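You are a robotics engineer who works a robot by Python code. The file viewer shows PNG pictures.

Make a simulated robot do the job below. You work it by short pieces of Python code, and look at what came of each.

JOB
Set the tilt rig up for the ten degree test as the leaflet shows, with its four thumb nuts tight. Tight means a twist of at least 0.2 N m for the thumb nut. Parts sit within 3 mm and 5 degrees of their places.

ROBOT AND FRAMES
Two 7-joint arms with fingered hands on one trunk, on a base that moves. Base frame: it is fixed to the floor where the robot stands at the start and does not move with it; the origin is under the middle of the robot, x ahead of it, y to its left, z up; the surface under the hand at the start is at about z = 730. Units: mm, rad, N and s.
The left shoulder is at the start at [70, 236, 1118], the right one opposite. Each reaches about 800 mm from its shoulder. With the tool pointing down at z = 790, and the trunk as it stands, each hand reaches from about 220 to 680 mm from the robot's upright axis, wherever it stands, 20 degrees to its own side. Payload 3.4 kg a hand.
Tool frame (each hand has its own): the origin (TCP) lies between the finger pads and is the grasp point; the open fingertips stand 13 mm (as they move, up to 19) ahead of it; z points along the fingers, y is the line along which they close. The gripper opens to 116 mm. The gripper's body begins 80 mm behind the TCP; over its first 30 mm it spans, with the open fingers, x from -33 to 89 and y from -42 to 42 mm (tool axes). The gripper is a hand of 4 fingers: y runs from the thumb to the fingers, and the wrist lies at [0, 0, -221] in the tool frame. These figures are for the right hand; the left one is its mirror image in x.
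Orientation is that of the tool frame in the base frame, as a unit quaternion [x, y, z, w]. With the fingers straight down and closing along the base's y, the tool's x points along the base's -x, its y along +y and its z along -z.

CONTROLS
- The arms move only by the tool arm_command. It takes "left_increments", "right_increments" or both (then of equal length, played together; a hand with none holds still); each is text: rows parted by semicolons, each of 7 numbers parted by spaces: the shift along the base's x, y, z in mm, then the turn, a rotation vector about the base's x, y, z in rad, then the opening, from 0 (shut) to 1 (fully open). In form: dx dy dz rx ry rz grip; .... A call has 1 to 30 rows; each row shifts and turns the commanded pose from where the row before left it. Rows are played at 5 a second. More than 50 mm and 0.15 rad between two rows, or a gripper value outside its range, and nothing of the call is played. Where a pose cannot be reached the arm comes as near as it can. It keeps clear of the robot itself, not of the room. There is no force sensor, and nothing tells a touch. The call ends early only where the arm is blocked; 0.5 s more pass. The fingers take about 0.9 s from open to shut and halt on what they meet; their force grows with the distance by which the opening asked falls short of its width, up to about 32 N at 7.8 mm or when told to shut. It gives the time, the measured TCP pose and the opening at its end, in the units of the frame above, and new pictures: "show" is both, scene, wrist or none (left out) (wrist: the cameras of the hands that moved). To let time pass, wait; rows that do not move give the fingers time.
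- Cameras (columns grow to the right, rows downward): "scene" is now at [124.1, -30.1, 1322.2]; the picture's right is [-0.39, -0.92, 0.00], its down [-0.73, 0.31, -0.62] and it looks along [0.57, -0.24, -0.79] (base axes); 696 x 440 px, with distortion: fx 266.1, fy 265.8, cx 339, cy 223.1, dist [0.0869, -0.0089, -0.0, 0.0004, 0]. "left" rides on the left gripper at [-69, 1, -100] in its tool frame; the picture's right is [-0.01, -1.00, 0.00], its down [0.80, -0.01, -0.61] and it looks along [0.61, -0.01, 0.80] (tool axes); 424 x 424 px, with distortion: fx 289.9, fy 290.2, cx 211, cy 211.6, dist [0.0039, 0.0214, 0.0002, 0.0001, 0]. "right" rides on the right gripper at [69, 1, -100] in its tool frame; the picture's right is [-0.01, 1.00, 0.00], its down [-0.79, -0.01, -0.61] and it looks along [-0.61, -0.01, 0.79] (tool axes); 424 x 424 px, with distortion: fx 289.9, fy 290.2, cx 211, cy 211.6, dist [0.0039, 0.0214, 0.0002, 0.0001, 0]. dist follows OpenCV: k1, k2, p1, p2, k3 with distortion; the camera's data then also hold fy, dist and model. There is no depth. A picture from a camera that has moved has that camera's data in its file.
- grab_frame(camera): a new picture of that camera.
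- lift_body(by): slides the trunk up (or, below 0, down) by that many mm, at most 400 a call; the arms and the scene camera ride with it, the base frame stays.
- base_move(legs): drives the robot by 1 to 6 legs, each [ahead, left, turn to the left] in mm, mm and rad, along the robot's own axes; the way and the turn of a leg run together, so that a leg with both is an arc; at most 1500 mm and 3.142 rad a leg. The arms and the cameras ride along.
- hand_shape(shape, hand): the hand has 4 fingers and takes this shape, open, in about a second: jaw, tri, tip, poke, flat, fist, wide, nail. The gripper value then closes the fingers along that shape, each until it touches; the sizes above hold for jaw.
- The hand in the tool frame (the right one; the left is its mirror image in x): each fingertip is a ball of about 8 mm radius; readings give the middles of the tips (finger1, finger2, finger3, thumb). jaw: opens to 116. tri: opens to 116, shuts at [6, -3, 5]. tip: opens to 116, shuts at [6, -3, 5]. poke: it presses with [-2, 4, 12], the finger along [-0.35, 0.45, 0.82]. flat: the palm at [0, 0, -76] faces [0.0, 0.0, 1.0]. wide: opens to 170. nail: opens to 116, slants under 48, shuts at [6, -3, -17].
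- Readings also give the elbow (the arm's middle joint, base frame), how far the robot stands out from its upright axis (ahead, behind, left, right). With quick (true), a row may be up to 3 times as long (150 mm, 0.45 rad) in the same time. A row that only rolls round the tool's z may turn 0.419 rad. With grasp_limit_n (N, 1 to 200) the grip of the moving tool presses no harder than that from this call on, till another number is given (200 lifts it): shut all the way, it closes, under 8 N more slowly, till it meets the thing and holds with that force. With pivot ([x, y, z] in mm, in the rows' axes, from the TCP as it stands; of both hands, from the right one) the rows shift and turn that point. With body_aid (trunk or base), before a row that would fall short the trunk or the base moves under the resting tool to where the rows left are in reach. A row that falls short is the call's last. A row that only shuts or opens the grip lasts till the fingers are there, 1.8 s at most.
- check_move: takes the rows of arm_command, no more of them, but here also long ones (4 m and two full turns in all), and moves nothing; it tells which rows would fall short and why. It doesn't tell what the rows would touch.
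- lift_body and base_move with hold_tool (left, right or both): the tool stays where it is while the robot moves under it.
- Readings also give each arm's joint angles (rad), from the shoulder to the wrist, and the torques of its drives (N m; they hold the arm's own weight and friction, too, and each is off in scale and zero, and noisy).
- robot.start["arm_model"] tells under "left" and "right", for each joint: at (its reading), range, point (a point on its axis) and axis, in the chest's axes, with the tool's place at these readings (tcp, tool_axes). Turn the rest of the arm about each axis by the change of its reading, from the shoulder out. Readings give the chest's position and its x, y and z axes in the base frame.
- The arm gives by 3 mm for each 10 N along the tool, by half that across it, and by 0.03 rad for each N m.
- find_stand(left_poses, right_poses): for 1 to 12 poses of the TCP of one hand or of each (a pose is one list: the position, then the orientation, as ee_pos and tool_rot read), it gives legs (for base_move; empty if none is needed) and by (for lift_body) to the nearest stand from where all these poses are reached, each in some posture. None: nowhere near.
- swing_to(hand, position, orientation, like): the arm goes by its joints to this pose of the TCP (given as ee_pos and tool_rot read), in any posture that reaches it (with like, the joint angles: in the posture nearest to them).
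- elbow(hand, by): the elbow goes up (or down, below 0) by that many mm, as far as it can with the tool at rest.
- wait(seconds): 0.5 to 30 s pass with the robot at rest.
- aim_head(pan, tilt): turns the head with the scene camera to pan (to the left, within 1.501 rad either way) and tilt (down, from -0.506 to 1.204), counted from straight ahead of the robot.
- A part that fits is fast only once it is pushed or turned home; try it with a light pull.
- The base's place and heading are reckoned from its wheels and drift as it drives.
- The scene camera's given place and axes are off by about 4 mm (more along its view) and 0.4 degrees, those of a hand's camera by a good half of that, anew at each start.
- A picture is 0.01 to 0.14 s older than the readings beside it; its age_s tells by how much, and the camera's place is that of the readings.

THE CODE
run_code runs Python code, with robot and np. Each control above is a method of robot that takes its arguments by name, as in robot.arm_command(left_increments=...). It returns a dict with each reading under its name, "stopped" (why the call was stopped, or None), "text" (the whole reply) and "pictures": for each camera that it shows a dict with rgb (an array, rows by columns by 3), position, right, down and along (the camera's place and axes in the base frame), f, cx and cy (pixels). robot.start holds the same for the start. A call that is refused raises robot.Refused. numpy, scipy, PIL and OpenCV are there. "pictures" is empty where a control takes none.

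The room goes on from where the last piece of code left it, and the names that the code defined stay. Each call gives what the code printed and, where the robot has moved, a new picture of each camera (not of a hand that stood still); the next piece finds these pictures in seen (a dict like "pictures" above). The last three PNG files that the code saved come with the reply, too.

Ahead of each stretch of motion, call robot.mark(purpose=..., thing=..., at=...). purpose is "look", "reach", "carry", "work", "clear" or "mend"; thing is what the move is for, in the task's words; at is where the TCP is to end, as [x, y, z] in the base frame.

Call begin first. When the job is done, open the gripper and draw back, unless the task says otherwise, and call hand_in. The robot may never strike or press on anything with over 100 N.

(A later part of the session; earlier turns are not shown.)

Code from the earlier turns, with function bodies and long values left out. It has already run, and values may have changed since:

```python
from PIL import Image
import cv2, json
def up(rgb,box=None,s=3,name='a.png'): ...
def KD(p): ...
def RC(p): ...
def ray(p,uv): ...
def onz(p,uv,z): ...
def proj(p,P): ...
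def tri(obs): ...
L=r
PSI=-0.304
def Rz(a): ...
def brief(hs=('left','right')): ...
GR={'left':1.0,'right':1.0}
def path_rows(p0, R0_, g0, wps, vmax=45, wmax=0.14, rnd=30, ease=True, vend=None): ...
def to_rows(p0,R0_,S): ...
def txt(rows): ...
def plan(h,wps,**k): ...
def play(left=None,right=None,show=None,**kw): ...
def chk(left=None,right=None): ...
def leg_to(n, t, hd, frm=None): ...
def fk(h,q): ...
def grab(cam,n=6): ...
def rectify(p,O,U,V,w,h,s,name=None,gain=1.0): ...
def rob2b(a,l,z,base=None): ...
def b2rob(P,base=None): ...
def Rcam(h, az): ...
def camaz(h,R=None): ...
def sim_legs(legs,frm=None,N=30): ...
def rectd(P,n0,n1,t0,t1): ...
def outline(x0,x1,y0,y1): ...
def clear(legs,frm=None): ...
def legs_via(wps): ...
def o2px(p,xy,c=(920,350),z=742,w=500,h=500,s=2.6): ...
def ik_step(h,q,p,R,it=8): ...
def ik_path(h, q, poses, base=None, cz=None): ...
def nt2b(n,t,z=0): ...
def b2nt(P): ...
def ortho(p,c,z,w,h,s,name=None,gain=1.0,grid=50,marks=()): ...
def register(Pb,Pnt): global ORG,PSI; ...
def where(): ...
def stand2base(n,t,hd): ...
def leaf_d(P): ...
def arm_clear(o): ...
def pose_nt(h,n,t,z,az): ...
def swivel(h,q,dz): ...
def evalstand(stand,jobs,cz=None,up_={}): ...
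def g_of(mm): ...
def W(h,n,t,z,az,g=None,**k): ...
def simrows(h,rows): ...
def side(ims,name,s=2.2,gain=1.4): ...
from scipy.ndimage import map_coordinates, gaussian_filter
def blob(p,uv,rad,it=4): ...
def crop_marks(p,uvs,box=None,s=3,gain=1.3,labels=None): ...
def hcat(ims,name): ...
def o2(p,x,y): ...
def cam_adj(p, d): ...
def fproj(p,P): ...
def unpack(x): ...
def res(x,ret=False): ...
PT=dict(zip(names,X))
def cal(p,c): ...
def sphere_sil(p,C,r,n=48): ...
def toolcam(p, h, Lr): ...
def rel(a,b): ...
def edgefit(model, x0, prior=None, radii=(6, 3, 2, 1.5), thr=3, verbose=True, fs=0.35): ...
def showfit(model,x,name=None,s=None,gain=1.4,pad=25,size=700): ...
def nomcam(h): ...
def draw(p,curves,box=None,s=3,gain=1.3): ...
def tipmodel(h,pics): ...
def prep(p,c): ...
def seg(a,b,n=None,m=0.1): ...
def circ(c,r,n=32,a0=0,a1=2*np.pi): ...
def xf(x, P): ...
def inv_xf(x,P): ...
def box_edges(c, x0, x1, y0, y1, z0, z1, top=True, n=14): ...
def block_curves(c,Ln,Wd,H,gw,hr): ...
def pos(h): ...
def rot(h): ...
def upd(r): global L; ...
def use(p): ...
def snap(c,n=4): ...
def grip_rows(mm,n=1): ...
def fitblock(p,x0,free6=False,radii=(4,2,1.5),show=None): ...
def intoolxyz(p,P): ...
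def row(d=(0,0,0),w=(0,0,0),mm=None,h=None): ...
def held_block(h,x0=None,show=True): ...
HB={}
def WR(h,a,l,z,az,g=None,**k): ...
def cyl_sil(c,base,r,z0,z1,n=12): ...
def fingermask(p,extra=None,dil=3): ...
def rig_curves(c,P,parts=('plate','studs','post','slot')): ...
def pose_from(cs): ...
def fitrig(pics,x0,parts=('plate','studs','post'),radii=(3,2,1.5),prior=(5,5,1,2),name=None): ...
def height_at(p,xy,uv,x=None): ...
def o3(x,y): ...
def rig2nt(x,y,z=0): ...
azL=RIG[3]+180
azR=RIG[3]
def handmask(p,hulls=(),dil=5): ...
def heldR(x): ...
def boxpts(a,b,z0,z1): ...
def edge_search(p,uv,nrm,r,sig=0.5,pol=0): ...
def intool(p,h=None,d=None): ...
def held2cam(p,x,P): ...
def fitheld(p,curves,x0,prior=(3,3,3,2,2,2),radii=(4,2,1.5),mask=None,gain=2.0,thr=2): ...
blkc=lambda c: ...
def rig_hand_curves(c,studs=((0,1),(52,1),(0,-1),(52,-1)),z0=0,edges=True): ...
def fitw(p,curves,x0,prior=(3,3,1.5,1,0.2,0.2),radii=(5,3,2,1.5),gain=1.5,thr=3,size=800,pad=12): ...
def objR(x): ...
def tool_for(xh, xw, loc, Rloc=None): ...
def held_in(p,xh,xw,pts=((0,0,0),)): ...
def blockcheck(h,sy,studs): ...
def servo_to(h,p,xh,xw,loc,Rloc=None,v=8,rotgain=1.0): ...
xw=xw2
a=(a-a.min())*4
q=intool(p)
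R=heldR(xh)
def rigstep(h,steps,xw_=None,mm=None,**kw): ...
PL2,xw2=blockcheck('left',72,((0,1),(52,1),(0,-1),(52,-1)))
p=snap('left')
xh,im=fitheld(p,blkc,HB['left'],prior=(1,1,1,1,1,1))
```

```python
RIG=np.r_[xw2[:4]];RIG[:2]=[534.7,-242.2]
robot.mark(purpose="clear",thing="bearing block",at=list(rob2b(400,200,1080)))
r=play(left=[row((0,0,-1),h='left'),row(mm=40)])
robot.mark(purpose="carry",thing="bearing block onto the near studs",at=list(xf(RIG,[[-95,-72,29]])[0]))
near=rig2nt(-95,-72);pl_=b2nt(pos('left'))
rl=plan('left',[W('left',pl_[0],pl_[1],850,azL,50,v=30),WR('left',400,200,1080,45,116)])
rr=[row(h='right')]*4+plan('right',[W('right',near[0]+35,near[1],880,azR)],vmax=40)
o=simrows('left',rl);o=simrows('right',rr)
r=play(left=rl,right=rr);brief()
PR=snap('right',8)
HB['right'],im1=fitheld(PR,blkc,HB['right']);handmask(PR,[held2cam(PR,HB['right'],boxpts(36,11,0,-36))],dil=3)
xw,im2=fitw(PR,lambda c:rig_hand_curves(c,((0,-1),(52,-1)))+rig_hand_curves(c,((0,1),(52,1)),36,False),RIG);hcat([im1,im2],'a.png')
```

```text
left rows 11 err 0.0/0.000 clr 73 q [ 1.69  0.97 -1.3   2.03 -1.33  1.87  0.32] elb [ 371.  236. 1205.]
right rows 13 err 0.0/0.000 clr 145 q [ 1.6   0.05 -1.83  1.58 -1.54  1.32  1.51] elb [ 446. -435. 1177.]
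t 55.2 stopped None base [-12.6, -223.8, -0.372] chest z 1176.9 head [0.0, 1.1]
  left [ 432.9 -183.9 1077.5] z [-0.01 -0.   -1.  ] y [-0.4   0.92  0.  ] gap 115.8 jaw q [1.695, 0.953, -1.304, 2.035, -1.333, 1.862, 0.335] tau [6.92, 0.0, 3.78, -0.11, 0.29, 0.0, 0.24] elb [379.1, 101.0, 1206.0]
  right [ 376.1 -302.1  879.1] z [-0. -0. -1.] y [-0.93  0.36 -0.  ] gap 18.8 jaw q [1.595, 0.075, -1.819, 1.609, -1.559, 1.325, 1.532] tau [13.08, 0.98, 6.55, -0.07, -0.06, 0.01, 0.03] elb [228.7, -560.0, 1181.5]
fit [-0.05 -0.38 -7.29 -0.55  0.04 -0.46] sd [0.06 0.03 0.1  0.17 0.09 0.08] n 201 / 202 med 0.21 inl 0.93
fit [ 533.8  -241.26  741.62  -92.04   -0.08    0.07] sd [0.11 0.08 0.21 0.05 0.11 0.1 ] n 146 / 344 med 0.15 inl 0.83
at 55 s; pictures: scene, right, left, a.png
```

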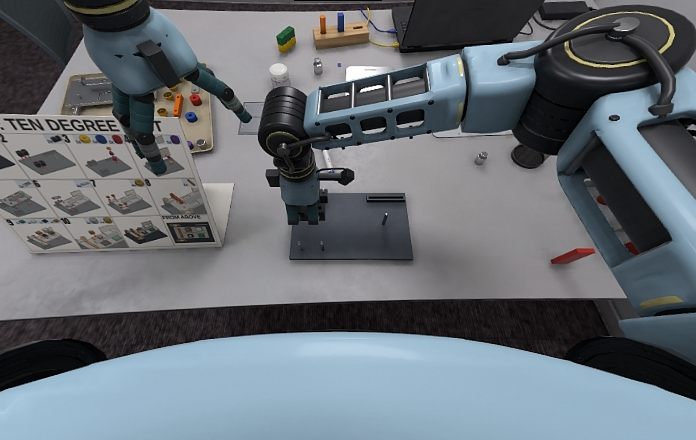

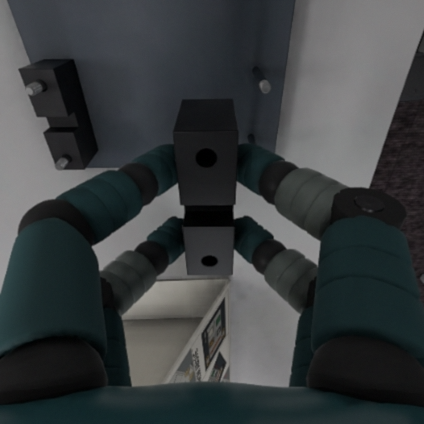

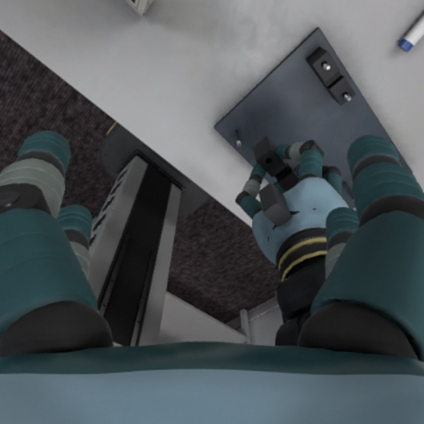

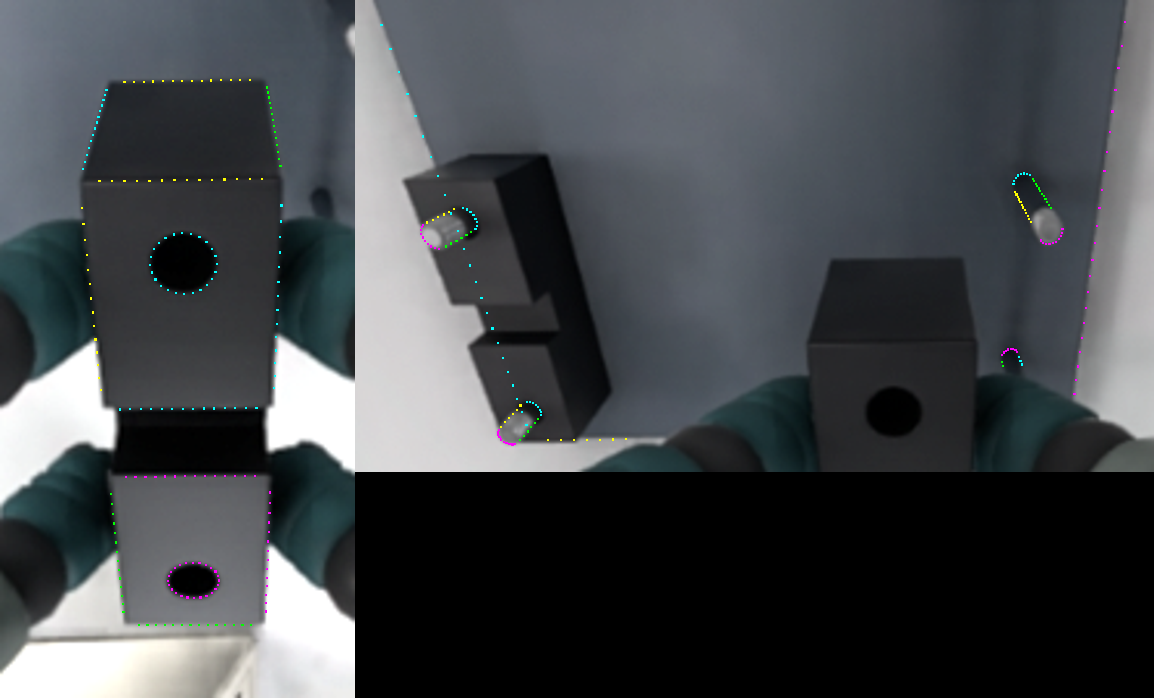

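```python
use(PR)
p1,R1=tool_for(HB['right'],xw,[-95,-72,36+51+22]);p2,R2=tool_for(HB['right'],xw,[-95,-72,36+51+4])
r=play(right=plan('right',[dict(p=p1,R=R1,v=25),dict(p=p2,R=R2,v=9)]))
def blockcheck2(h,sy):
    p=snap(h,8);HB[h],im1=fitheld(p,blkc,HB[h],prior=(1,1,1,1,1,1));handmask(p,[held2cam(p,HB[h],boxpts(36,11,0,-36)),fproj(p,xf(xw,boxpts(36,11,0,36)+[-95,72,0]))],dil=3)
    x,im2=fitw(p,lambda c:rig_hand_curves(c,((0,-1),(52,-1))),xw,prior=(3,3,1,0.3,0.15,0.15));hcat([im1,im2],'b.png')
    P,a=held_in(p,HB[h],x,[(-26,0,-36),(26,0,-36)]);print('hole errors',P-[[-121,sy,0],[-69,sy,0]],'tilt',a)
    return p,x
PR2,xw2=blockcheck2('right',-72);brief(['right'])
```

```text
fit [-0.04 -0.45 -7.32 -0.63  0.02 -0.55] sd [0.06 0.03 0.1  0.17 0.09 0.07] n 202 / 202 med 0.19 inl 0.9
fit [ 533.64 -243.85  742.15  -91.94   -0.13    0.08] sd [0.16 0.29 0.63 0.14 0.14 0.14] n 34 / 284 med 0.13 inl 0.97
hole errors [[-1.54  0.76 55.04]
 [-1.54  0.76 54.92]] tilt [ 0.04  0.13 -0.  ]
t 56.8 stopped None base [-12.6, -223.8, -0.372] chest z 1177.6 head [0.0, 1.1]
  right [ 342.53 -289.77  826.1 ] z [ 0.01  0.   -1.  ] y [-0.93  0.37 -0.01] gap 18.8 jaw q [1.525, 0.044, -1.927, 1.67, -1.67, 1.215, 1.669] tau [11.6, -0.12, 6.3, 0.3, -0.09, -0.01, 0.03] elb [230.6, -554.4, 1154.0]
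at 57 s; pictures: scene, right, b.png
```

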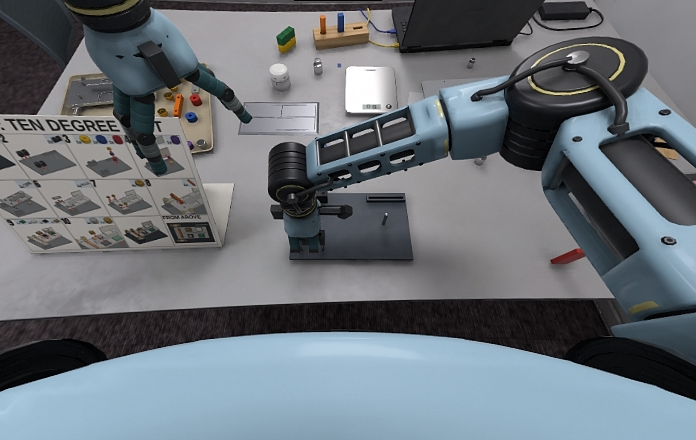

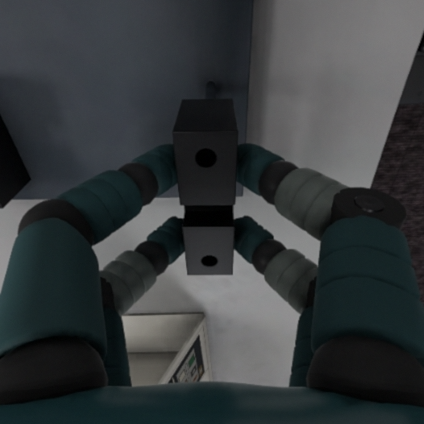

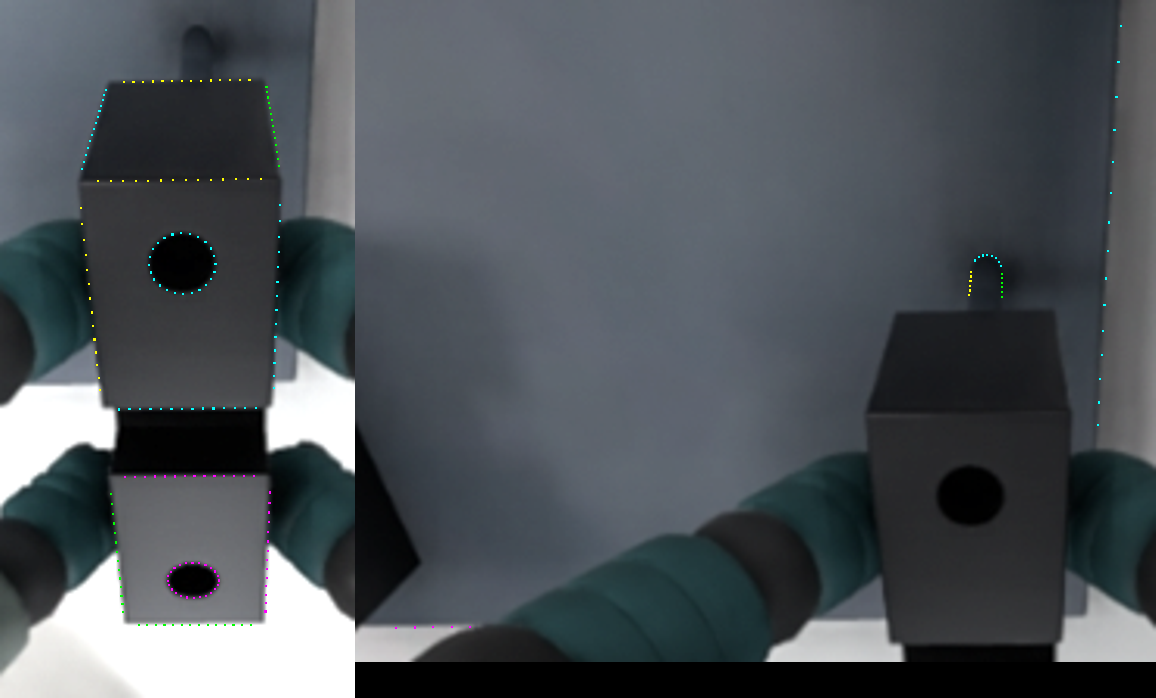

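```python
xw=xw2
r=rigstep('right',[(1.5,-0.76,-1.5)])
PR2,xw2=blockcheck2('right',-72);brief(['right'])
```

```text
fit [-0.05 -0.45 -7.3  -0.63  0.01 -0.55] sd [0.06 0.03 0.1  0.17 0.09 0.07] n 202 / 202 med 0.2 inl 0.91
fit [ 533.02 -241.66  741.73  -91.97   -0.16    0.05] sd [0.17 0.3  0.64 0.14 0.14 0.14] n 33 / 284 med 0.11 inl 0.94
hole errors [[ 0.57 -0.48 53.39]
 [ 0.57 -0.46 53.21]] tilt [0.03 0.19 0.03]
t 57.3 stopped None base [-12.6, -223.8, -0.372] chest z 1177.6 head [0.0, 1.1]
  right [ 340.87 -289.02  824.01] z [ 0.01  0.   -1.  ] y [-0.93  0.37 -0.01] gap 18.8 jaw q [1.524, 0.049, -1.932, 1.681, -1.676, 1.21, 1.674] tau [11.41, 0.71, 6.17, 0.45, -0.05, -0.03, -0.02] elb [230.5, -553.9, 1153.0]
at 57 s; pictures: scene, b.png
```

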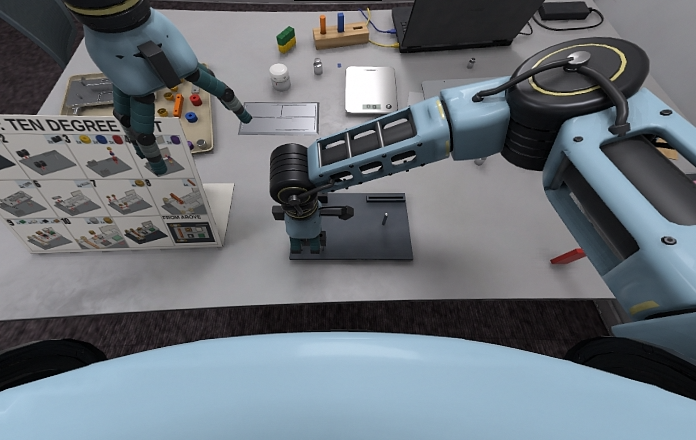

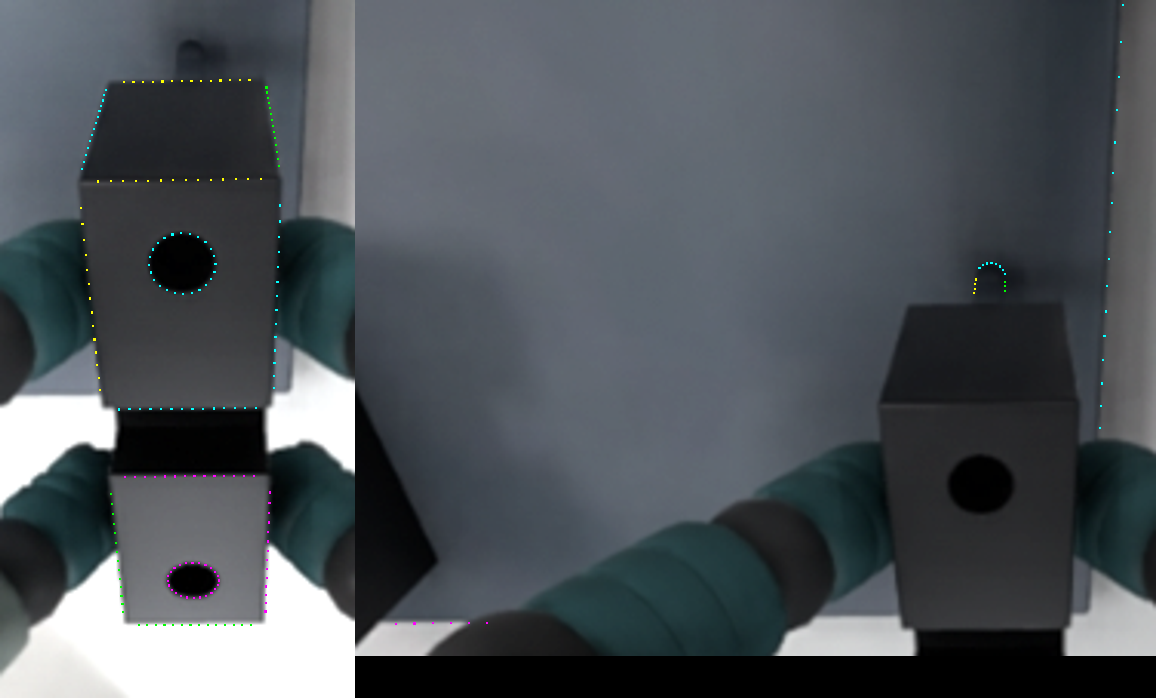

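```python
r=rigstep('right',[(-0.3,0.25,-1.5),(0,0,-3),(0,0,-4)])
PR2,xw2=blockcheck2('right',-72);brief(['right'])
P,a=held_in(PR2,HB['right'],xw2,[(0,0,-36)]);zb=P[0,2]
if zb<47 and abs(HB['right'][2]+7.3)<0.6:
    r=rigstep('right',[(0,0,-6),(0,0,-10),(0,0,-12),(0,0,-10),(0,0,-(zb-38-2)),(0,0,-1.8)]);brief(['right'])
    p=snap('right');xh,im=fitheld(p,blkc,HB['right'],prior=(1,1,1,1,1,1));print(held_in(p,xh,xw2,[(-26,0,-36),(26,0,-36)]))
```

```text
fit [-0.05 -0.48 -7.32 -0.7  -0.03 -0.59] sd [0.06 0.03 0.1  0.17 0.09 0.07] n 202 / 202 med 0.19 inl 0.91
fit [ 533.42 -241.8   743.02  -91.81   -0.15    0.11] sd [0.16 0.34 0.71 0.15 0.14 0.14] n 27 / 284 med 0.13 inl 0.96
hole errors [[ 0.64  0.42 46.3 ]
 [ 0.64  0.34 46.06]] tilt [-0.03  0.27 -0.08]
t 58.2 stopped None base [-12.6, -223.8, -0.372] chest z 1177.6 head [0.0, 1.1]
  right [ 341.57 -289.86  818.25] z [ 0.01  0.   -1.  ] y [-0.93  0.37 -0.01] gap 18.8 jaw q [1.51, 0.044, -1.943, 1.667, -1.688, 1.197, 1.672] tau [11.28, -0.05, 5.75, 0.64, -0.02, 0.2, 0.02] elb [231.6, -552.8, 1150.3]
t 59.8 stopped None base [-12.6, -223.8, -0.372] chest z 1177.6 head [0.0, 1.1]
  right [ 342.8 -289.4  770.2] z [ 0.01  0.   -1.  ] y [-0.93  0.37 -0.01] gap 18.8 jaw q [1.421, 0.009, -2.009, 1.573, -1.752, 1.131, 1.655] tau [11.65, -0.49, 6.04, 0.32, 0.04, 0.12, -0.04] elb [229.0, -541.8, 1124.0]
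fit [-0.04 -0.52 -7.31 -0.94  0.12 -0.71] sd [0.07 0.04 0.11 0.21 0.1  0.08] n 184 / 202 med 0.22 inl 0.77
(array([[-119.92,  -70.8 ,   -1.43],
       [ -67.92,  -70.84,   -1.46]]), array([-0.2 ,  0.02, -0.04]))
at 60 s; pictures: scene, right, b.png
```

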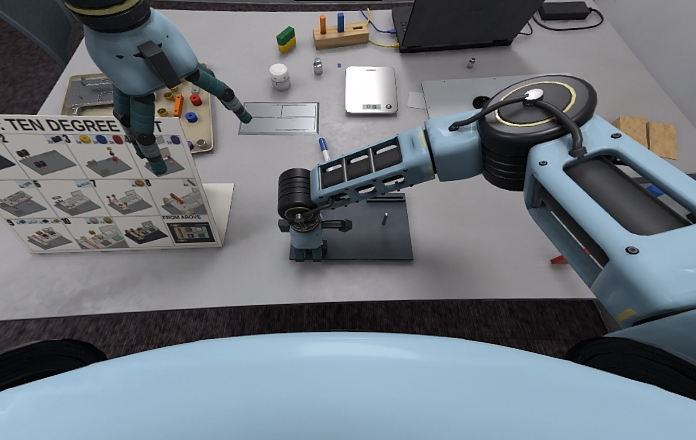

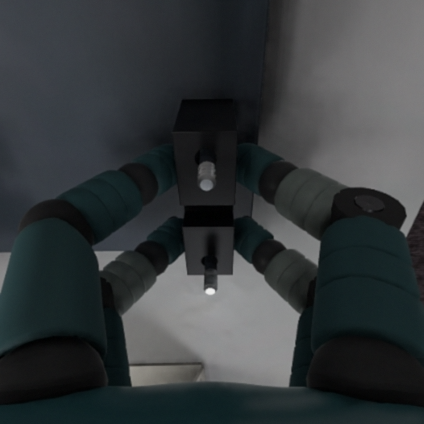

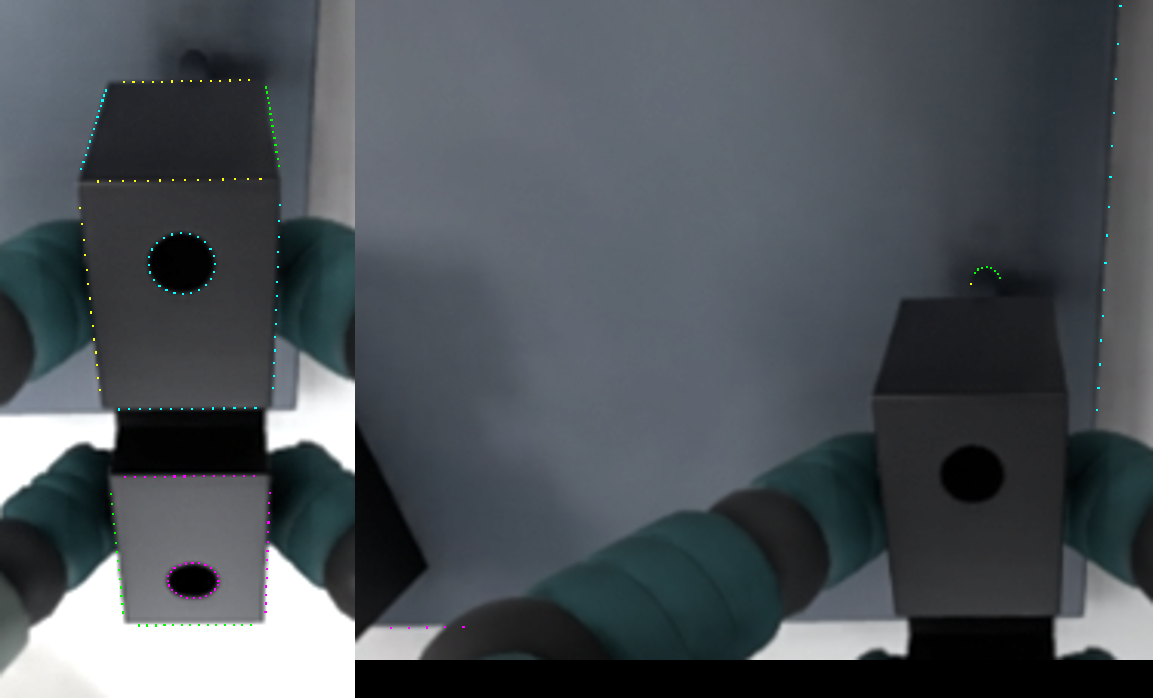

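```python
robot.mark(purpose="clear",thing="bearing block",at=list(rob2b(400,-200,1080)))
r=play(right=[row(mm=40)])
pr_=b2nt(pos('right'))
rr=plan('right',[W('right',pr_[0],pr_[1],840,azR,50,v=30),WR('right',400,-200,1080,-30,116)]);o=simrows('right',rr)
r=play(right=rr)
robot.mark(purpose="reach",thing="the red and blue spacers",at=list(nt2b(980,220,750)))
r=upd(robot.hand_shape(shape='tri',hand='right'));print(r['text'])
G3=snap('scene');up(G3['rgb'],(270,170,430,280),7,'a.png');p=snap('right');up(p['rgb'],None,2,'b.png')
```

```text
right rows 12 err 0.0/0.000 clr 142 q [ 1.97  0.99 -1.62  2.03 -1.24  1.73  0.02] elb [ 324. -656. 1245.]
clock: 65.5
left_ee_pos: [432.5, -186.9, 1077.6]
left_tool_rot: [-0.204, 0.979, 0.0, -0.003]
left_finger_gap: 115.8
left_shape: jaw
left_fingertips: [[-19.0, 66.1, 5.5], [18.7, 66.2, 5.3], [19.0, -66.4, 4.7], [-18.5, -66.5, 5.0]]
left_joint angles: [1.696, 0.951, -1.302, 2.03, -1.332, 1.866, 0.333]
left_joint torques: [6.94, -0.33, 3.67, -0.27, 0.27, 0.0, 0.23]
left_elbow: [380.1, 102.0, 1206.2]
right_ee_pos: [287.8, -554.4, 1079.3]
right_tool_rot: [0.903, -0.43, 0.002, -0.001]
right_finger_gap: 116.2
right_shape: tri
right_fingertips: [[18.5, 66.6, 5.2], [-19.3, 65.8, 4.4], [-18.8, -65.9, 4.5], [19.0, -65.9, 5.1]]
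right_joint angles: [2.007, 1.005, -1.642, 2.049, -1.23, 1.721, 0.014]
right_joint torques: [9.85, -1.09, 5.81, -1.75, -0.04, 0.0, -0.01]
right_elbow: [36.8, -723.7, 1245.9]
trunk travel left (down, up): [-683.0, 257.0]
robot x, y, heading: [-12.6, -223.8, -0.372]
stands out: [486.0, 263.0, 511.0, 516.0]
chest position: [-7.3, -224.0, 1173.9]
chest axes: [[0.9334, -0.3588, -0.0025], [0.3588, 0.9334, 0.0], [0.0023, -0.0009, 1.0]]
head pan, tilt: [0.0, 1.1]
at 65 s; pictures: scene, right, a.png, b.png
```

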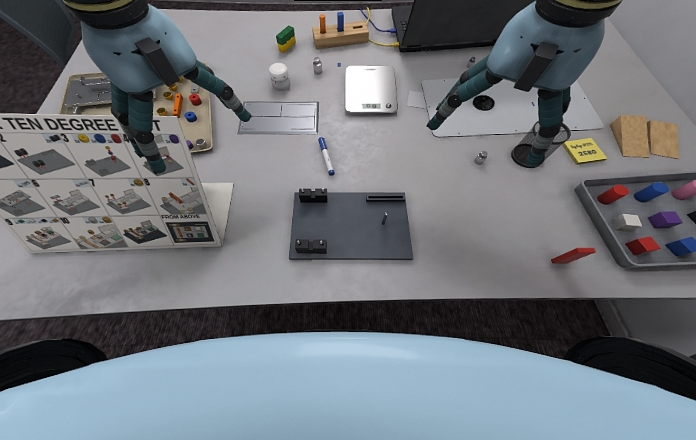

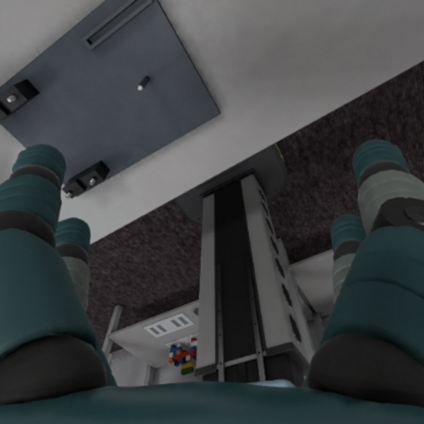

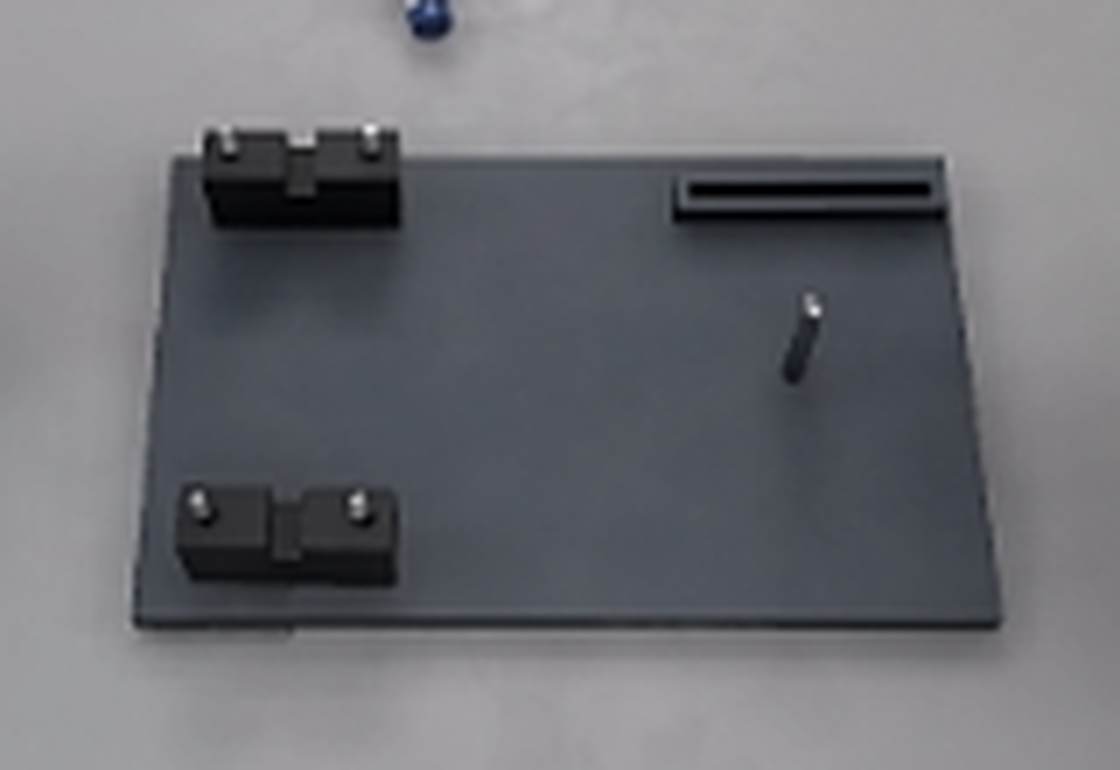

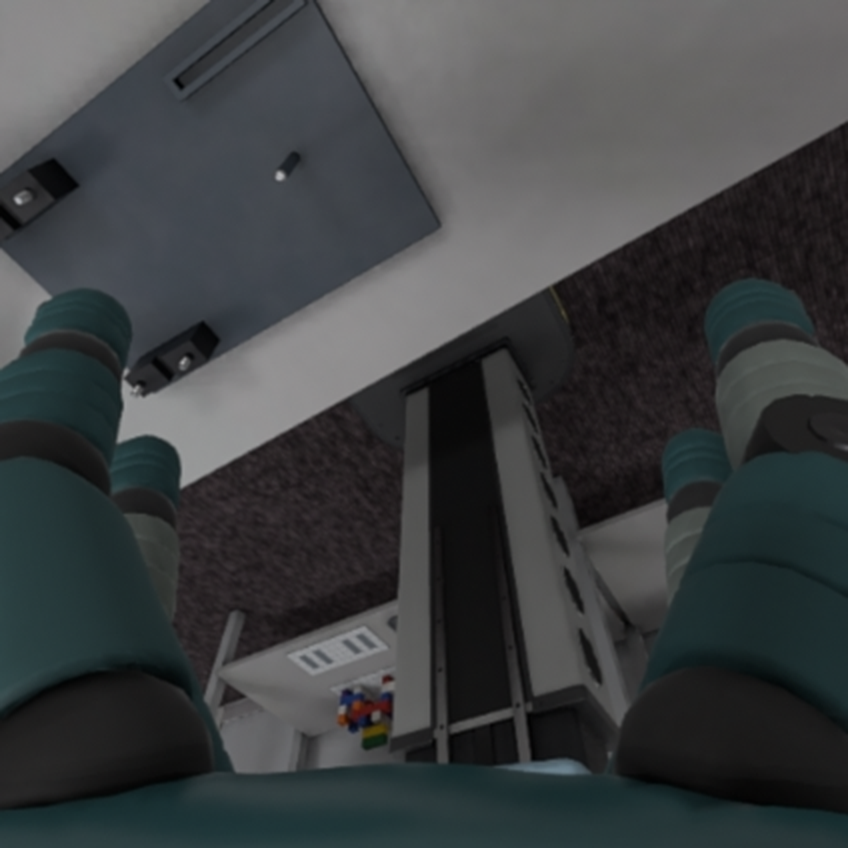

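```python
PTN={k:b2nt(v) for k,v in PT.items()}
pb=nt2b(564.7,-235.0);q0=Rz(0.304).apply(pb);RIG0=np.array([q0[0],q0[1],741.3,np.degrees(np.radians(-90.3)+PSI+0.304)]);print(RIG0)
def reg_rig(x):
    global RIG
    pts=np.array([[-150,-95,0],[150,95,0],[150,-95,0.]]);Pb=xf(x[:4],pts)
    Pn=Rz(np.radians(RIG0[3])).apply(pts)+RIG0[:3];register(Pb,Pn);RIG=RIG0.copy()
xs=fitrig([G3],RIG,parts=('plate','post'));reg_rig(np.r_[534.0,-242.2,741.3,-92.0]);print(where())
r=upd(robot.hand_shape(shape='tri',hand='left'));GR['left']=GR['right']=1.0
legs=legs_via([(320,800,-78),(950,720,-90)]);print(clear(legs))
r=upd(robot.base_move(legs=legs));brief();print(where())
T3=snap('scene');ortho(T3,(900,350),748,560,560,2.2,'a.png',1.2,marks=list(PTN.values()))
```

```text
[ 509.84 -266.92  741.3   -92.14]
fit [ 533.91 -242.48  742.    -91.78] sd [0.18 0.11 0.4  0.12] n 299 / 304 med 0.09 inl 0.85
reg PSI -0.3337 ORG [-19.09  15.21   0.  ] res [0. 0. 0.]
[  84.42 -223.7    -2.2 ]
{'col': 124, 'foot': 121, 'chair': 200, 'chairarm': 205, 'chest': 77}
t 75.5 stopped None base [1091.0, 405.9, -1.876] chest z 1175.1 head [0.0, 1.1]
  left [1156.6  -33.4 1079.3] z [ 0.  0. -1.] y [0.89 0.46 0.  ] gap 115.8 tri q [1.696, 0.951, -1.302, 2.032, -1.33, 1.866, 0.333] tau [6.47, -0.76, 3.45, -0.56, 0.16, 0.03, 0.21] elb [1440.4, 34.6, 1204.8]
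  right [ 778.5   88.3 1079.8] z [ 0.   -0.01 -1.  ] y [-0.68  0.73 -0.01] gap 116.2 tri q [2.007, 1.005, -1.642, 2.049, -1.23, 1.721, 0.014] tau [9.22, -1.88, 5.68, -1.98, -0.09, -0.07, -0.05] elb [593.0, 328.4, 1242.6]
[920.91 732.71 -88.37]
at 76 s; pictures: scene, right, left, a.png
```

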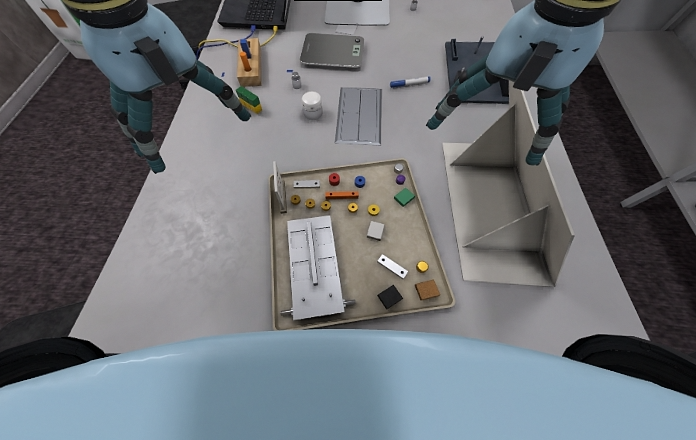

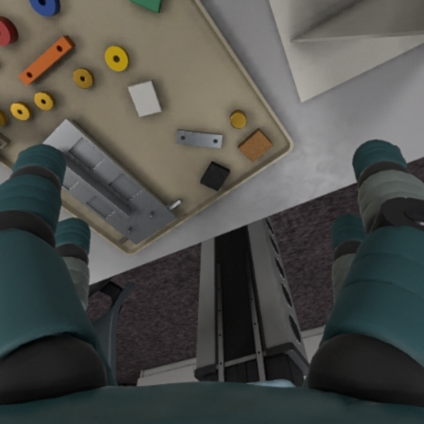

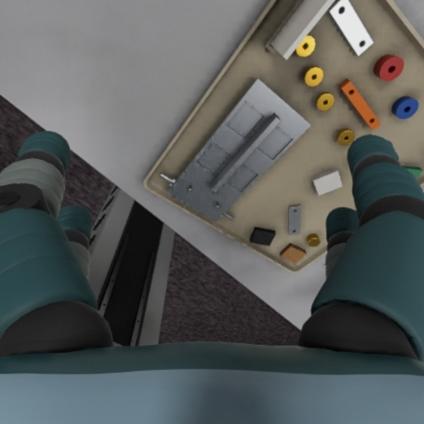

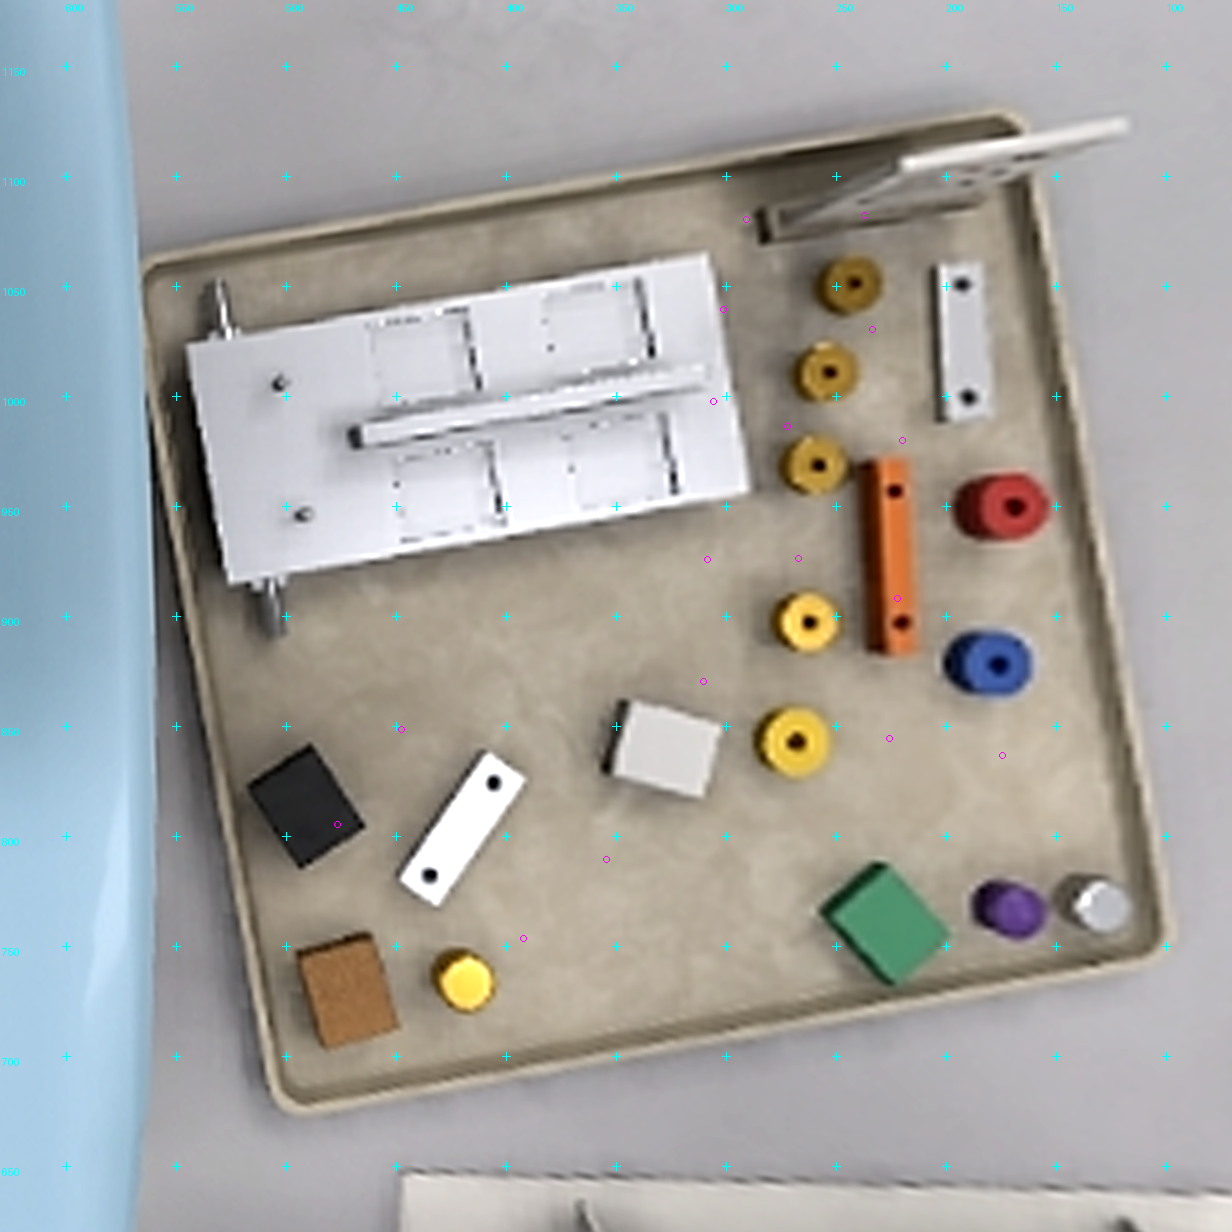

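```python
def orth_arr(p,c,z,w,h,s): return np.array(ortho(p,c,z,w,h,s,None,1.0,0)).astype(np.float32)
# reference: this picture, registered on the hole map
uv={k:fproj(T3,nt2b(900+280-y/2.2,350+280-x/2.2,748))[0] for k,(x,y) in dict(nut1=(854,283),nut2=(829,372),nut3=(818,465),nut4=(809,622),yellow=(796,741),red=(1015,507),blue=(999,665),barA=(894,491),barB=(902,623),s1a=(962,284),s1b=(968,397),strap2a=(493,782),strap2b=(429,875)).items()}
register([onz(T3,[blob(T3,u,1.4)],PTN[k][2])[0] for k,u in uv.items()],[PTN[k] for k in uv]);print(where())
TREF=orth_arr(T3,(930,360),744,480,480,1.0)
Image.fromarray(TREF.astype(np.uint8)).resize((960,960)).save('a.png')
def reg_tray(p):
    big=orth_arr(p,(930,360),744,720,720,1.0);best=None
    f=lambda a:(lambda g:g-gaussian_filter(g,(12,12,0)))(gaussian_filter(a,(1.5,1.5,0)))
    T=np.ascontiguousarray(np.clip(f(TREF),-40,40)[15:-15,60:-10]);B=np.clip(f(big),-40,40)
    def sc(a):
        M_=cv2.getRotationMatrix2D((360,360),a,1);Bi=cv2.warpAffine(B,M_,(720,720));m=cv2.matchTemplate(Bi,T,cv2.TM_CCOEFF_NORMED);_,v,_,loc=cv2.minMaxLoc(m);return v,a,loc,M_
    best=max((sc(a) for a in np.arange(-8,8.1,1)),key=lambda x:x[0]);best=max((sc(best[1]+a) for a in np.arange(-.8,.81,.2)),key=lambda x:x[0])
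    v,a,loc,M_=best;Mi=cv2.invertAffineTransform(M_);pts=np.array([[100,100],[400,100],[400,400.]])
    q=(pts-[60,15]+loc)@Mi[:,:2].T+Mi[:,2]
    Pb=[nt2b(930+360-y,360+360-x) for x,y in q];Pn=[(930+240-y,360+240-x) for x,y in pts]
    print('match',round(v,2),a);register(Pb,Pn);print('robot',where())
reg_tray(T3)
red,blue=PTN['red'],PTN['blue']
evalstand(where(),[('left',[pose_nt('left',red[0],red[1],745,-90)]),('right',[pose_nt('right',blue[0],blue[1],1050,-90),pose_nt('right',blue[0],blue[1],745,-90)])])
```

```text
reg PSI -0.3522 ORG [-60.51  -0.96   0.  ] res [0.7 0.5 0.8 0.5 0.4 0.6 0.6 5.  0.4 0.5 0.9 0.2 0.2]
[940.48 779.11 -87.31]
match 1.0 -2.220446049250313e-16
reg PSI -0.3522 ORG [-60.51  -0.96   0.  ] res [0. 0. 0.]
robot [940.48 779.11 -87.31]
[940.48 779.11 -87.31] 
    left err 0.0/0.000 clr 307 q [ 1.18 -0.19 -1.62  0.39 -1.75  1.23 -0.99] elb [1111.  473. 1074.]
    right err 0.0/0.000 clr 87 q [ 1.29  0.06 -1.87  0.77 -1.54  1.15 -0.78] elb [ 731.  437. 1091.]
at 76 s; pictures: a.png
```

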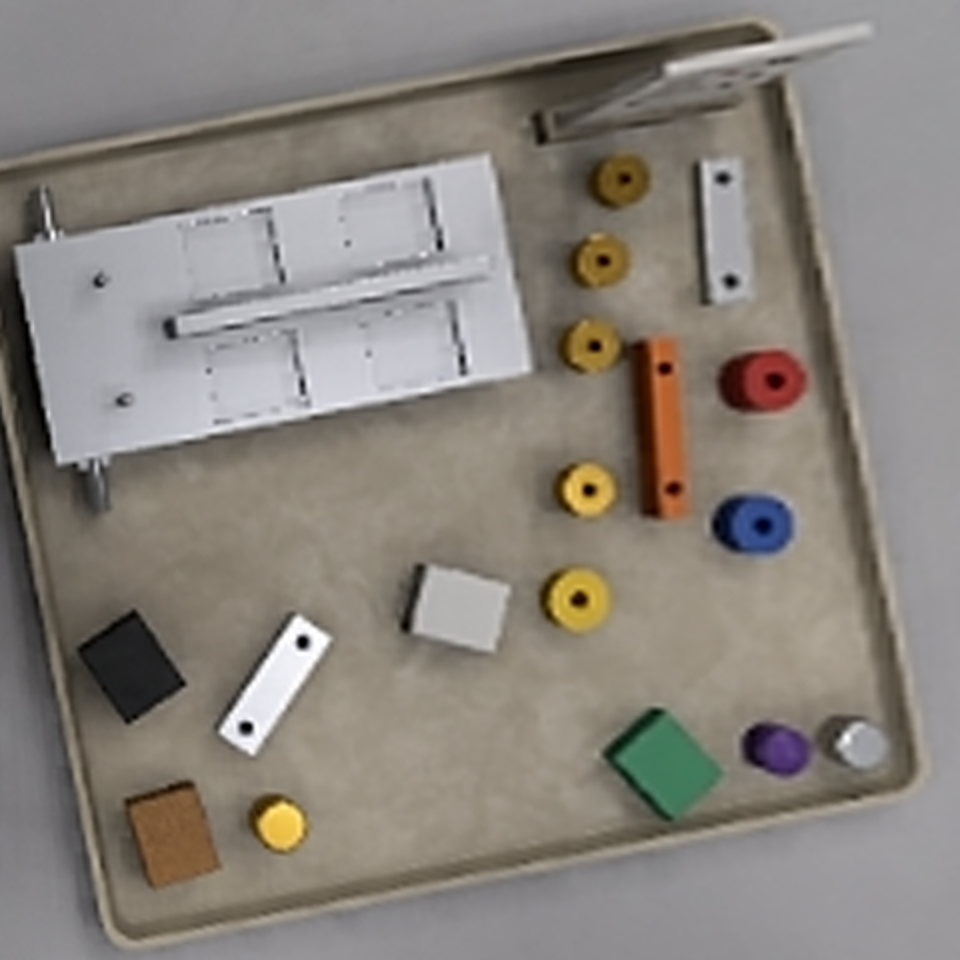

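```python
r=upd(robot.base_move(legs=legs_via([(950,705,-90)])))
T4=snap('scene');reg_tray(T4)
rl=plan('left',[W('left',red[0],red[1],795,-90,46)])
rr=plan('right',[W('right',790,310,1040,-100,70),W('right',810,300,900,-90,46)])
o=simrows('left',rl);o=simrows('right',rr)
r=play(left=rl,right=rr);brief();print(L['left_fingertips'],L['right_fingertips'])
PL=snap('left');up(PL['rgb'],None,2.5,'a.png')
```

```text
match 0.92 -2.220446049250313e-16
reg PSI -0.3522 ORG [-60.17  -0.02   0.  ] res [0. 0. 0.]
robot [947.04 708.07 -89.77]
left rows 10 err 0.0/0.000 clr 306 q [ 1.27  0.26 -1.66  1.32 -1.82  1.34 -0.48] elb [1228.  380. 1092.]
right rows 8 err 0.0/0.000 clr 102 q [ 1.66  0.78 -1.85  2.03 -1.6   1.35 -0.33] elb [ 539.  423. 1188.]
t 80.7 stopped None base [1073.0, 337.9, -1.919] chest z 1176.0 head [0.0, 1.1]
  left [ 936.8 -133.   794. ] z [-0.  0. -1.] y [ 0.94 -0.34 -0.  ] gap 46.4 tri q [1.258, 0.265, -1.644, 1.337, -1.836, 1.351, -0.459] tau [10.44, -0.28, 3.88, 2.12, 0.31, 0.05, 0.24] elb [1227.6, -67.7, 1093.3]
  right [804.6   5.  899.9] z [ 0.  0. -1.] y [-0.94  0.34  0.  ] gap 45.9 tri q [1.66, 0.81, -1.84, 2.065, -1.614, 1.361, -0.321] tau [11.45, -0.14, 6.27, -0.13, 0.06, 0.07, -0.02] elb [590.4, 215.1, 1183.5]
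[[-19.2, 31.2, 4.7], [18.8, 30.6, 4.3], [19.1, -30.4, 5.2], [-18.2, -30.6, 4.9]] [[18.6, 31.3, 4.0], [-18.3, 30.6, 5.7], [-19.5, -30.7, 5.5], [19.1, -30.7, 5.1]]
at 81 s; pictures: scene, right, left, a.png
```

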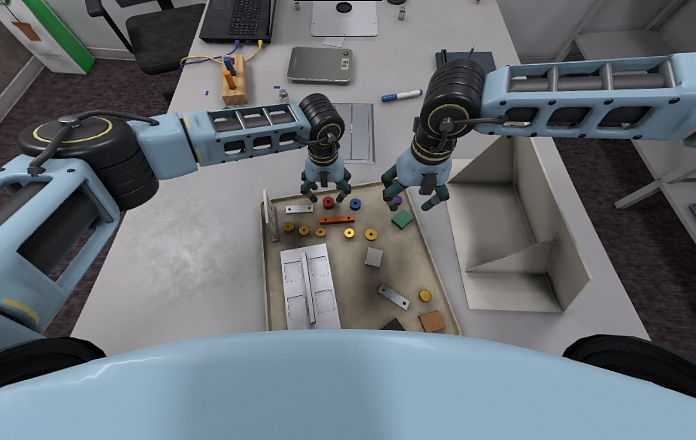

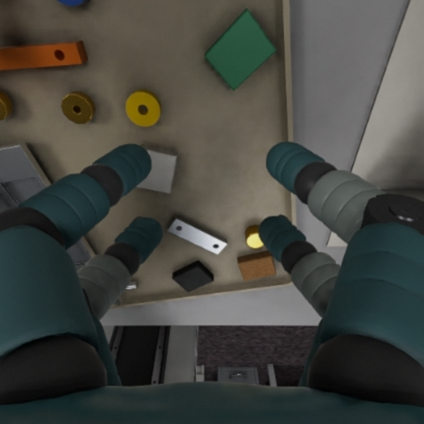

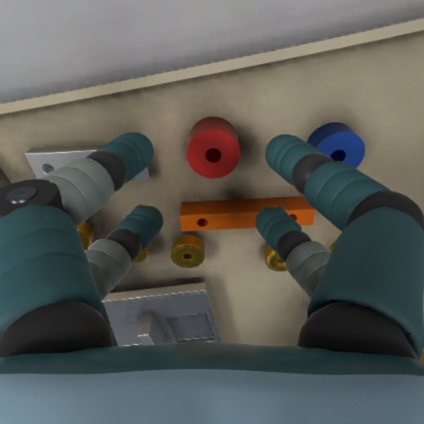

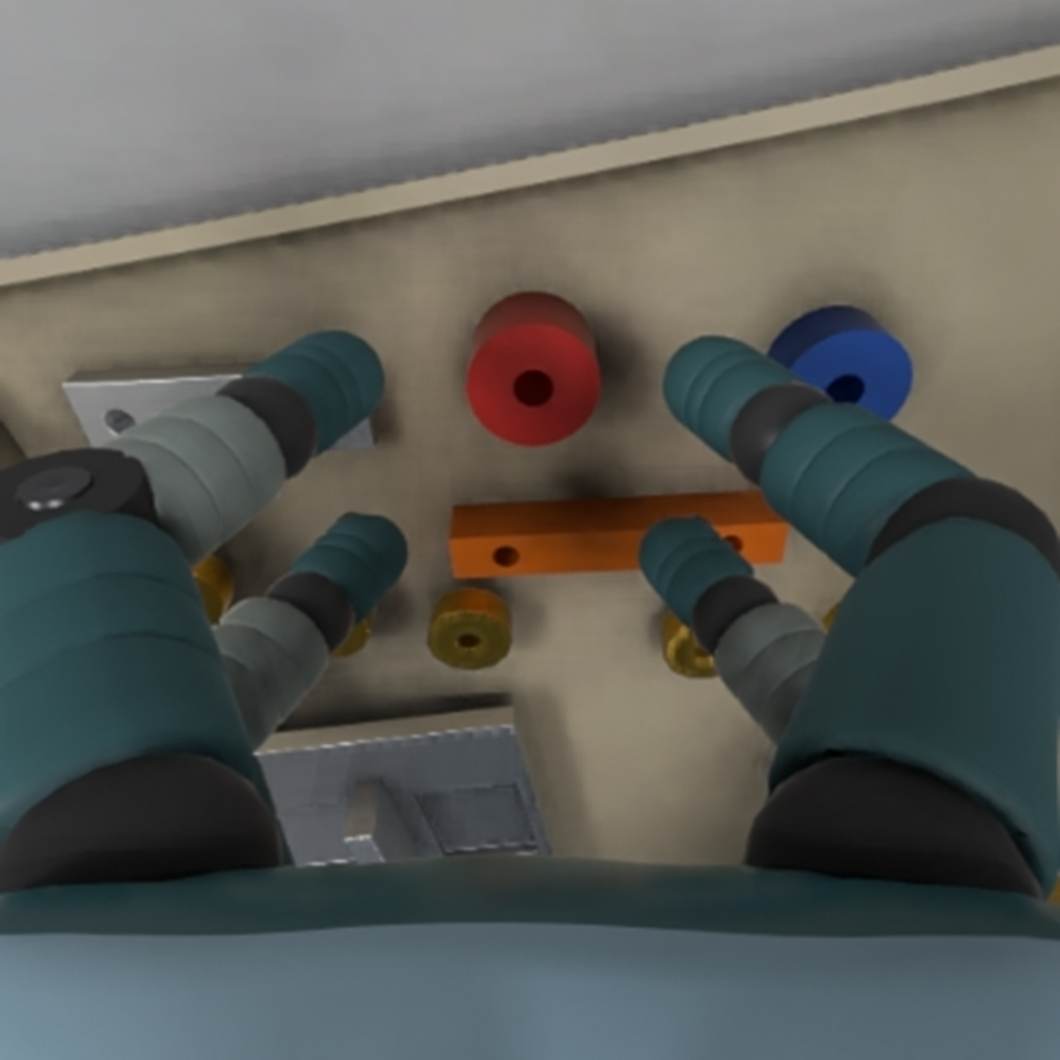

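```python
def ring_curves(c,R,H,r=None,bottom=True,sil=True):
    a=np.arctan2(c[1],c[0]);out=[circ([0,0,0],R,48)]
    if r: out.append(circ([0,0,0],r,24))
    if bottom: out.append(circ([0,0,-H],R,20,a-1.25,a+1.25))
    if sil: out+=cyl_sil(c,np.zeros(3),R,-H+1,-1,6)
    return out
handmask(PL,dil=3)
def model(x): return [(PL,xf([*x[:3],0],C)) for C in ring_curves(inv_xf([*x[:3],0],PL['position']),x[3],x[4],x[5])]
x=edgefit(model,[red[0],red[1],753,15,20,4.5],radii=(8,4,2,1.5),prior=[5,5,5,0.01,3,1]);ims=showfit(model,x,None)
def model2(x): return [(PL,xf([*x[:3],0],C)) for C in ring_curves(inv_xf([*x[:3],0],PL['position']),x[3],x[4],x[5])]
xb=edgefit(model2,[blue[0],blue[1],748,15,15,4.5],radii=(8,4,2,1.5),prior=[5,5,1,0.01,3,0.1]);ims+=showfit(model2,xb,None)
hcat(ims,'a.png');xred=x;print(b2nt(PL['tp']))
```

```text
fit [979.3  220.82 752.05  15.    20.11   4.57] sd [0.04 0.22 0.44 0.01 0.37 0.06] n 104 / 104 med 0.05 inl 0.95
fit [907.35 222.97 747.63  15.    14.96   4.53] sd [0.42 0.33 0.79 0.01 0.3  0.08] n 52 / 104 med 0.06 inl 0.96
[981.32 219.25 794.78]
at 81 s; pictures: a.png
```

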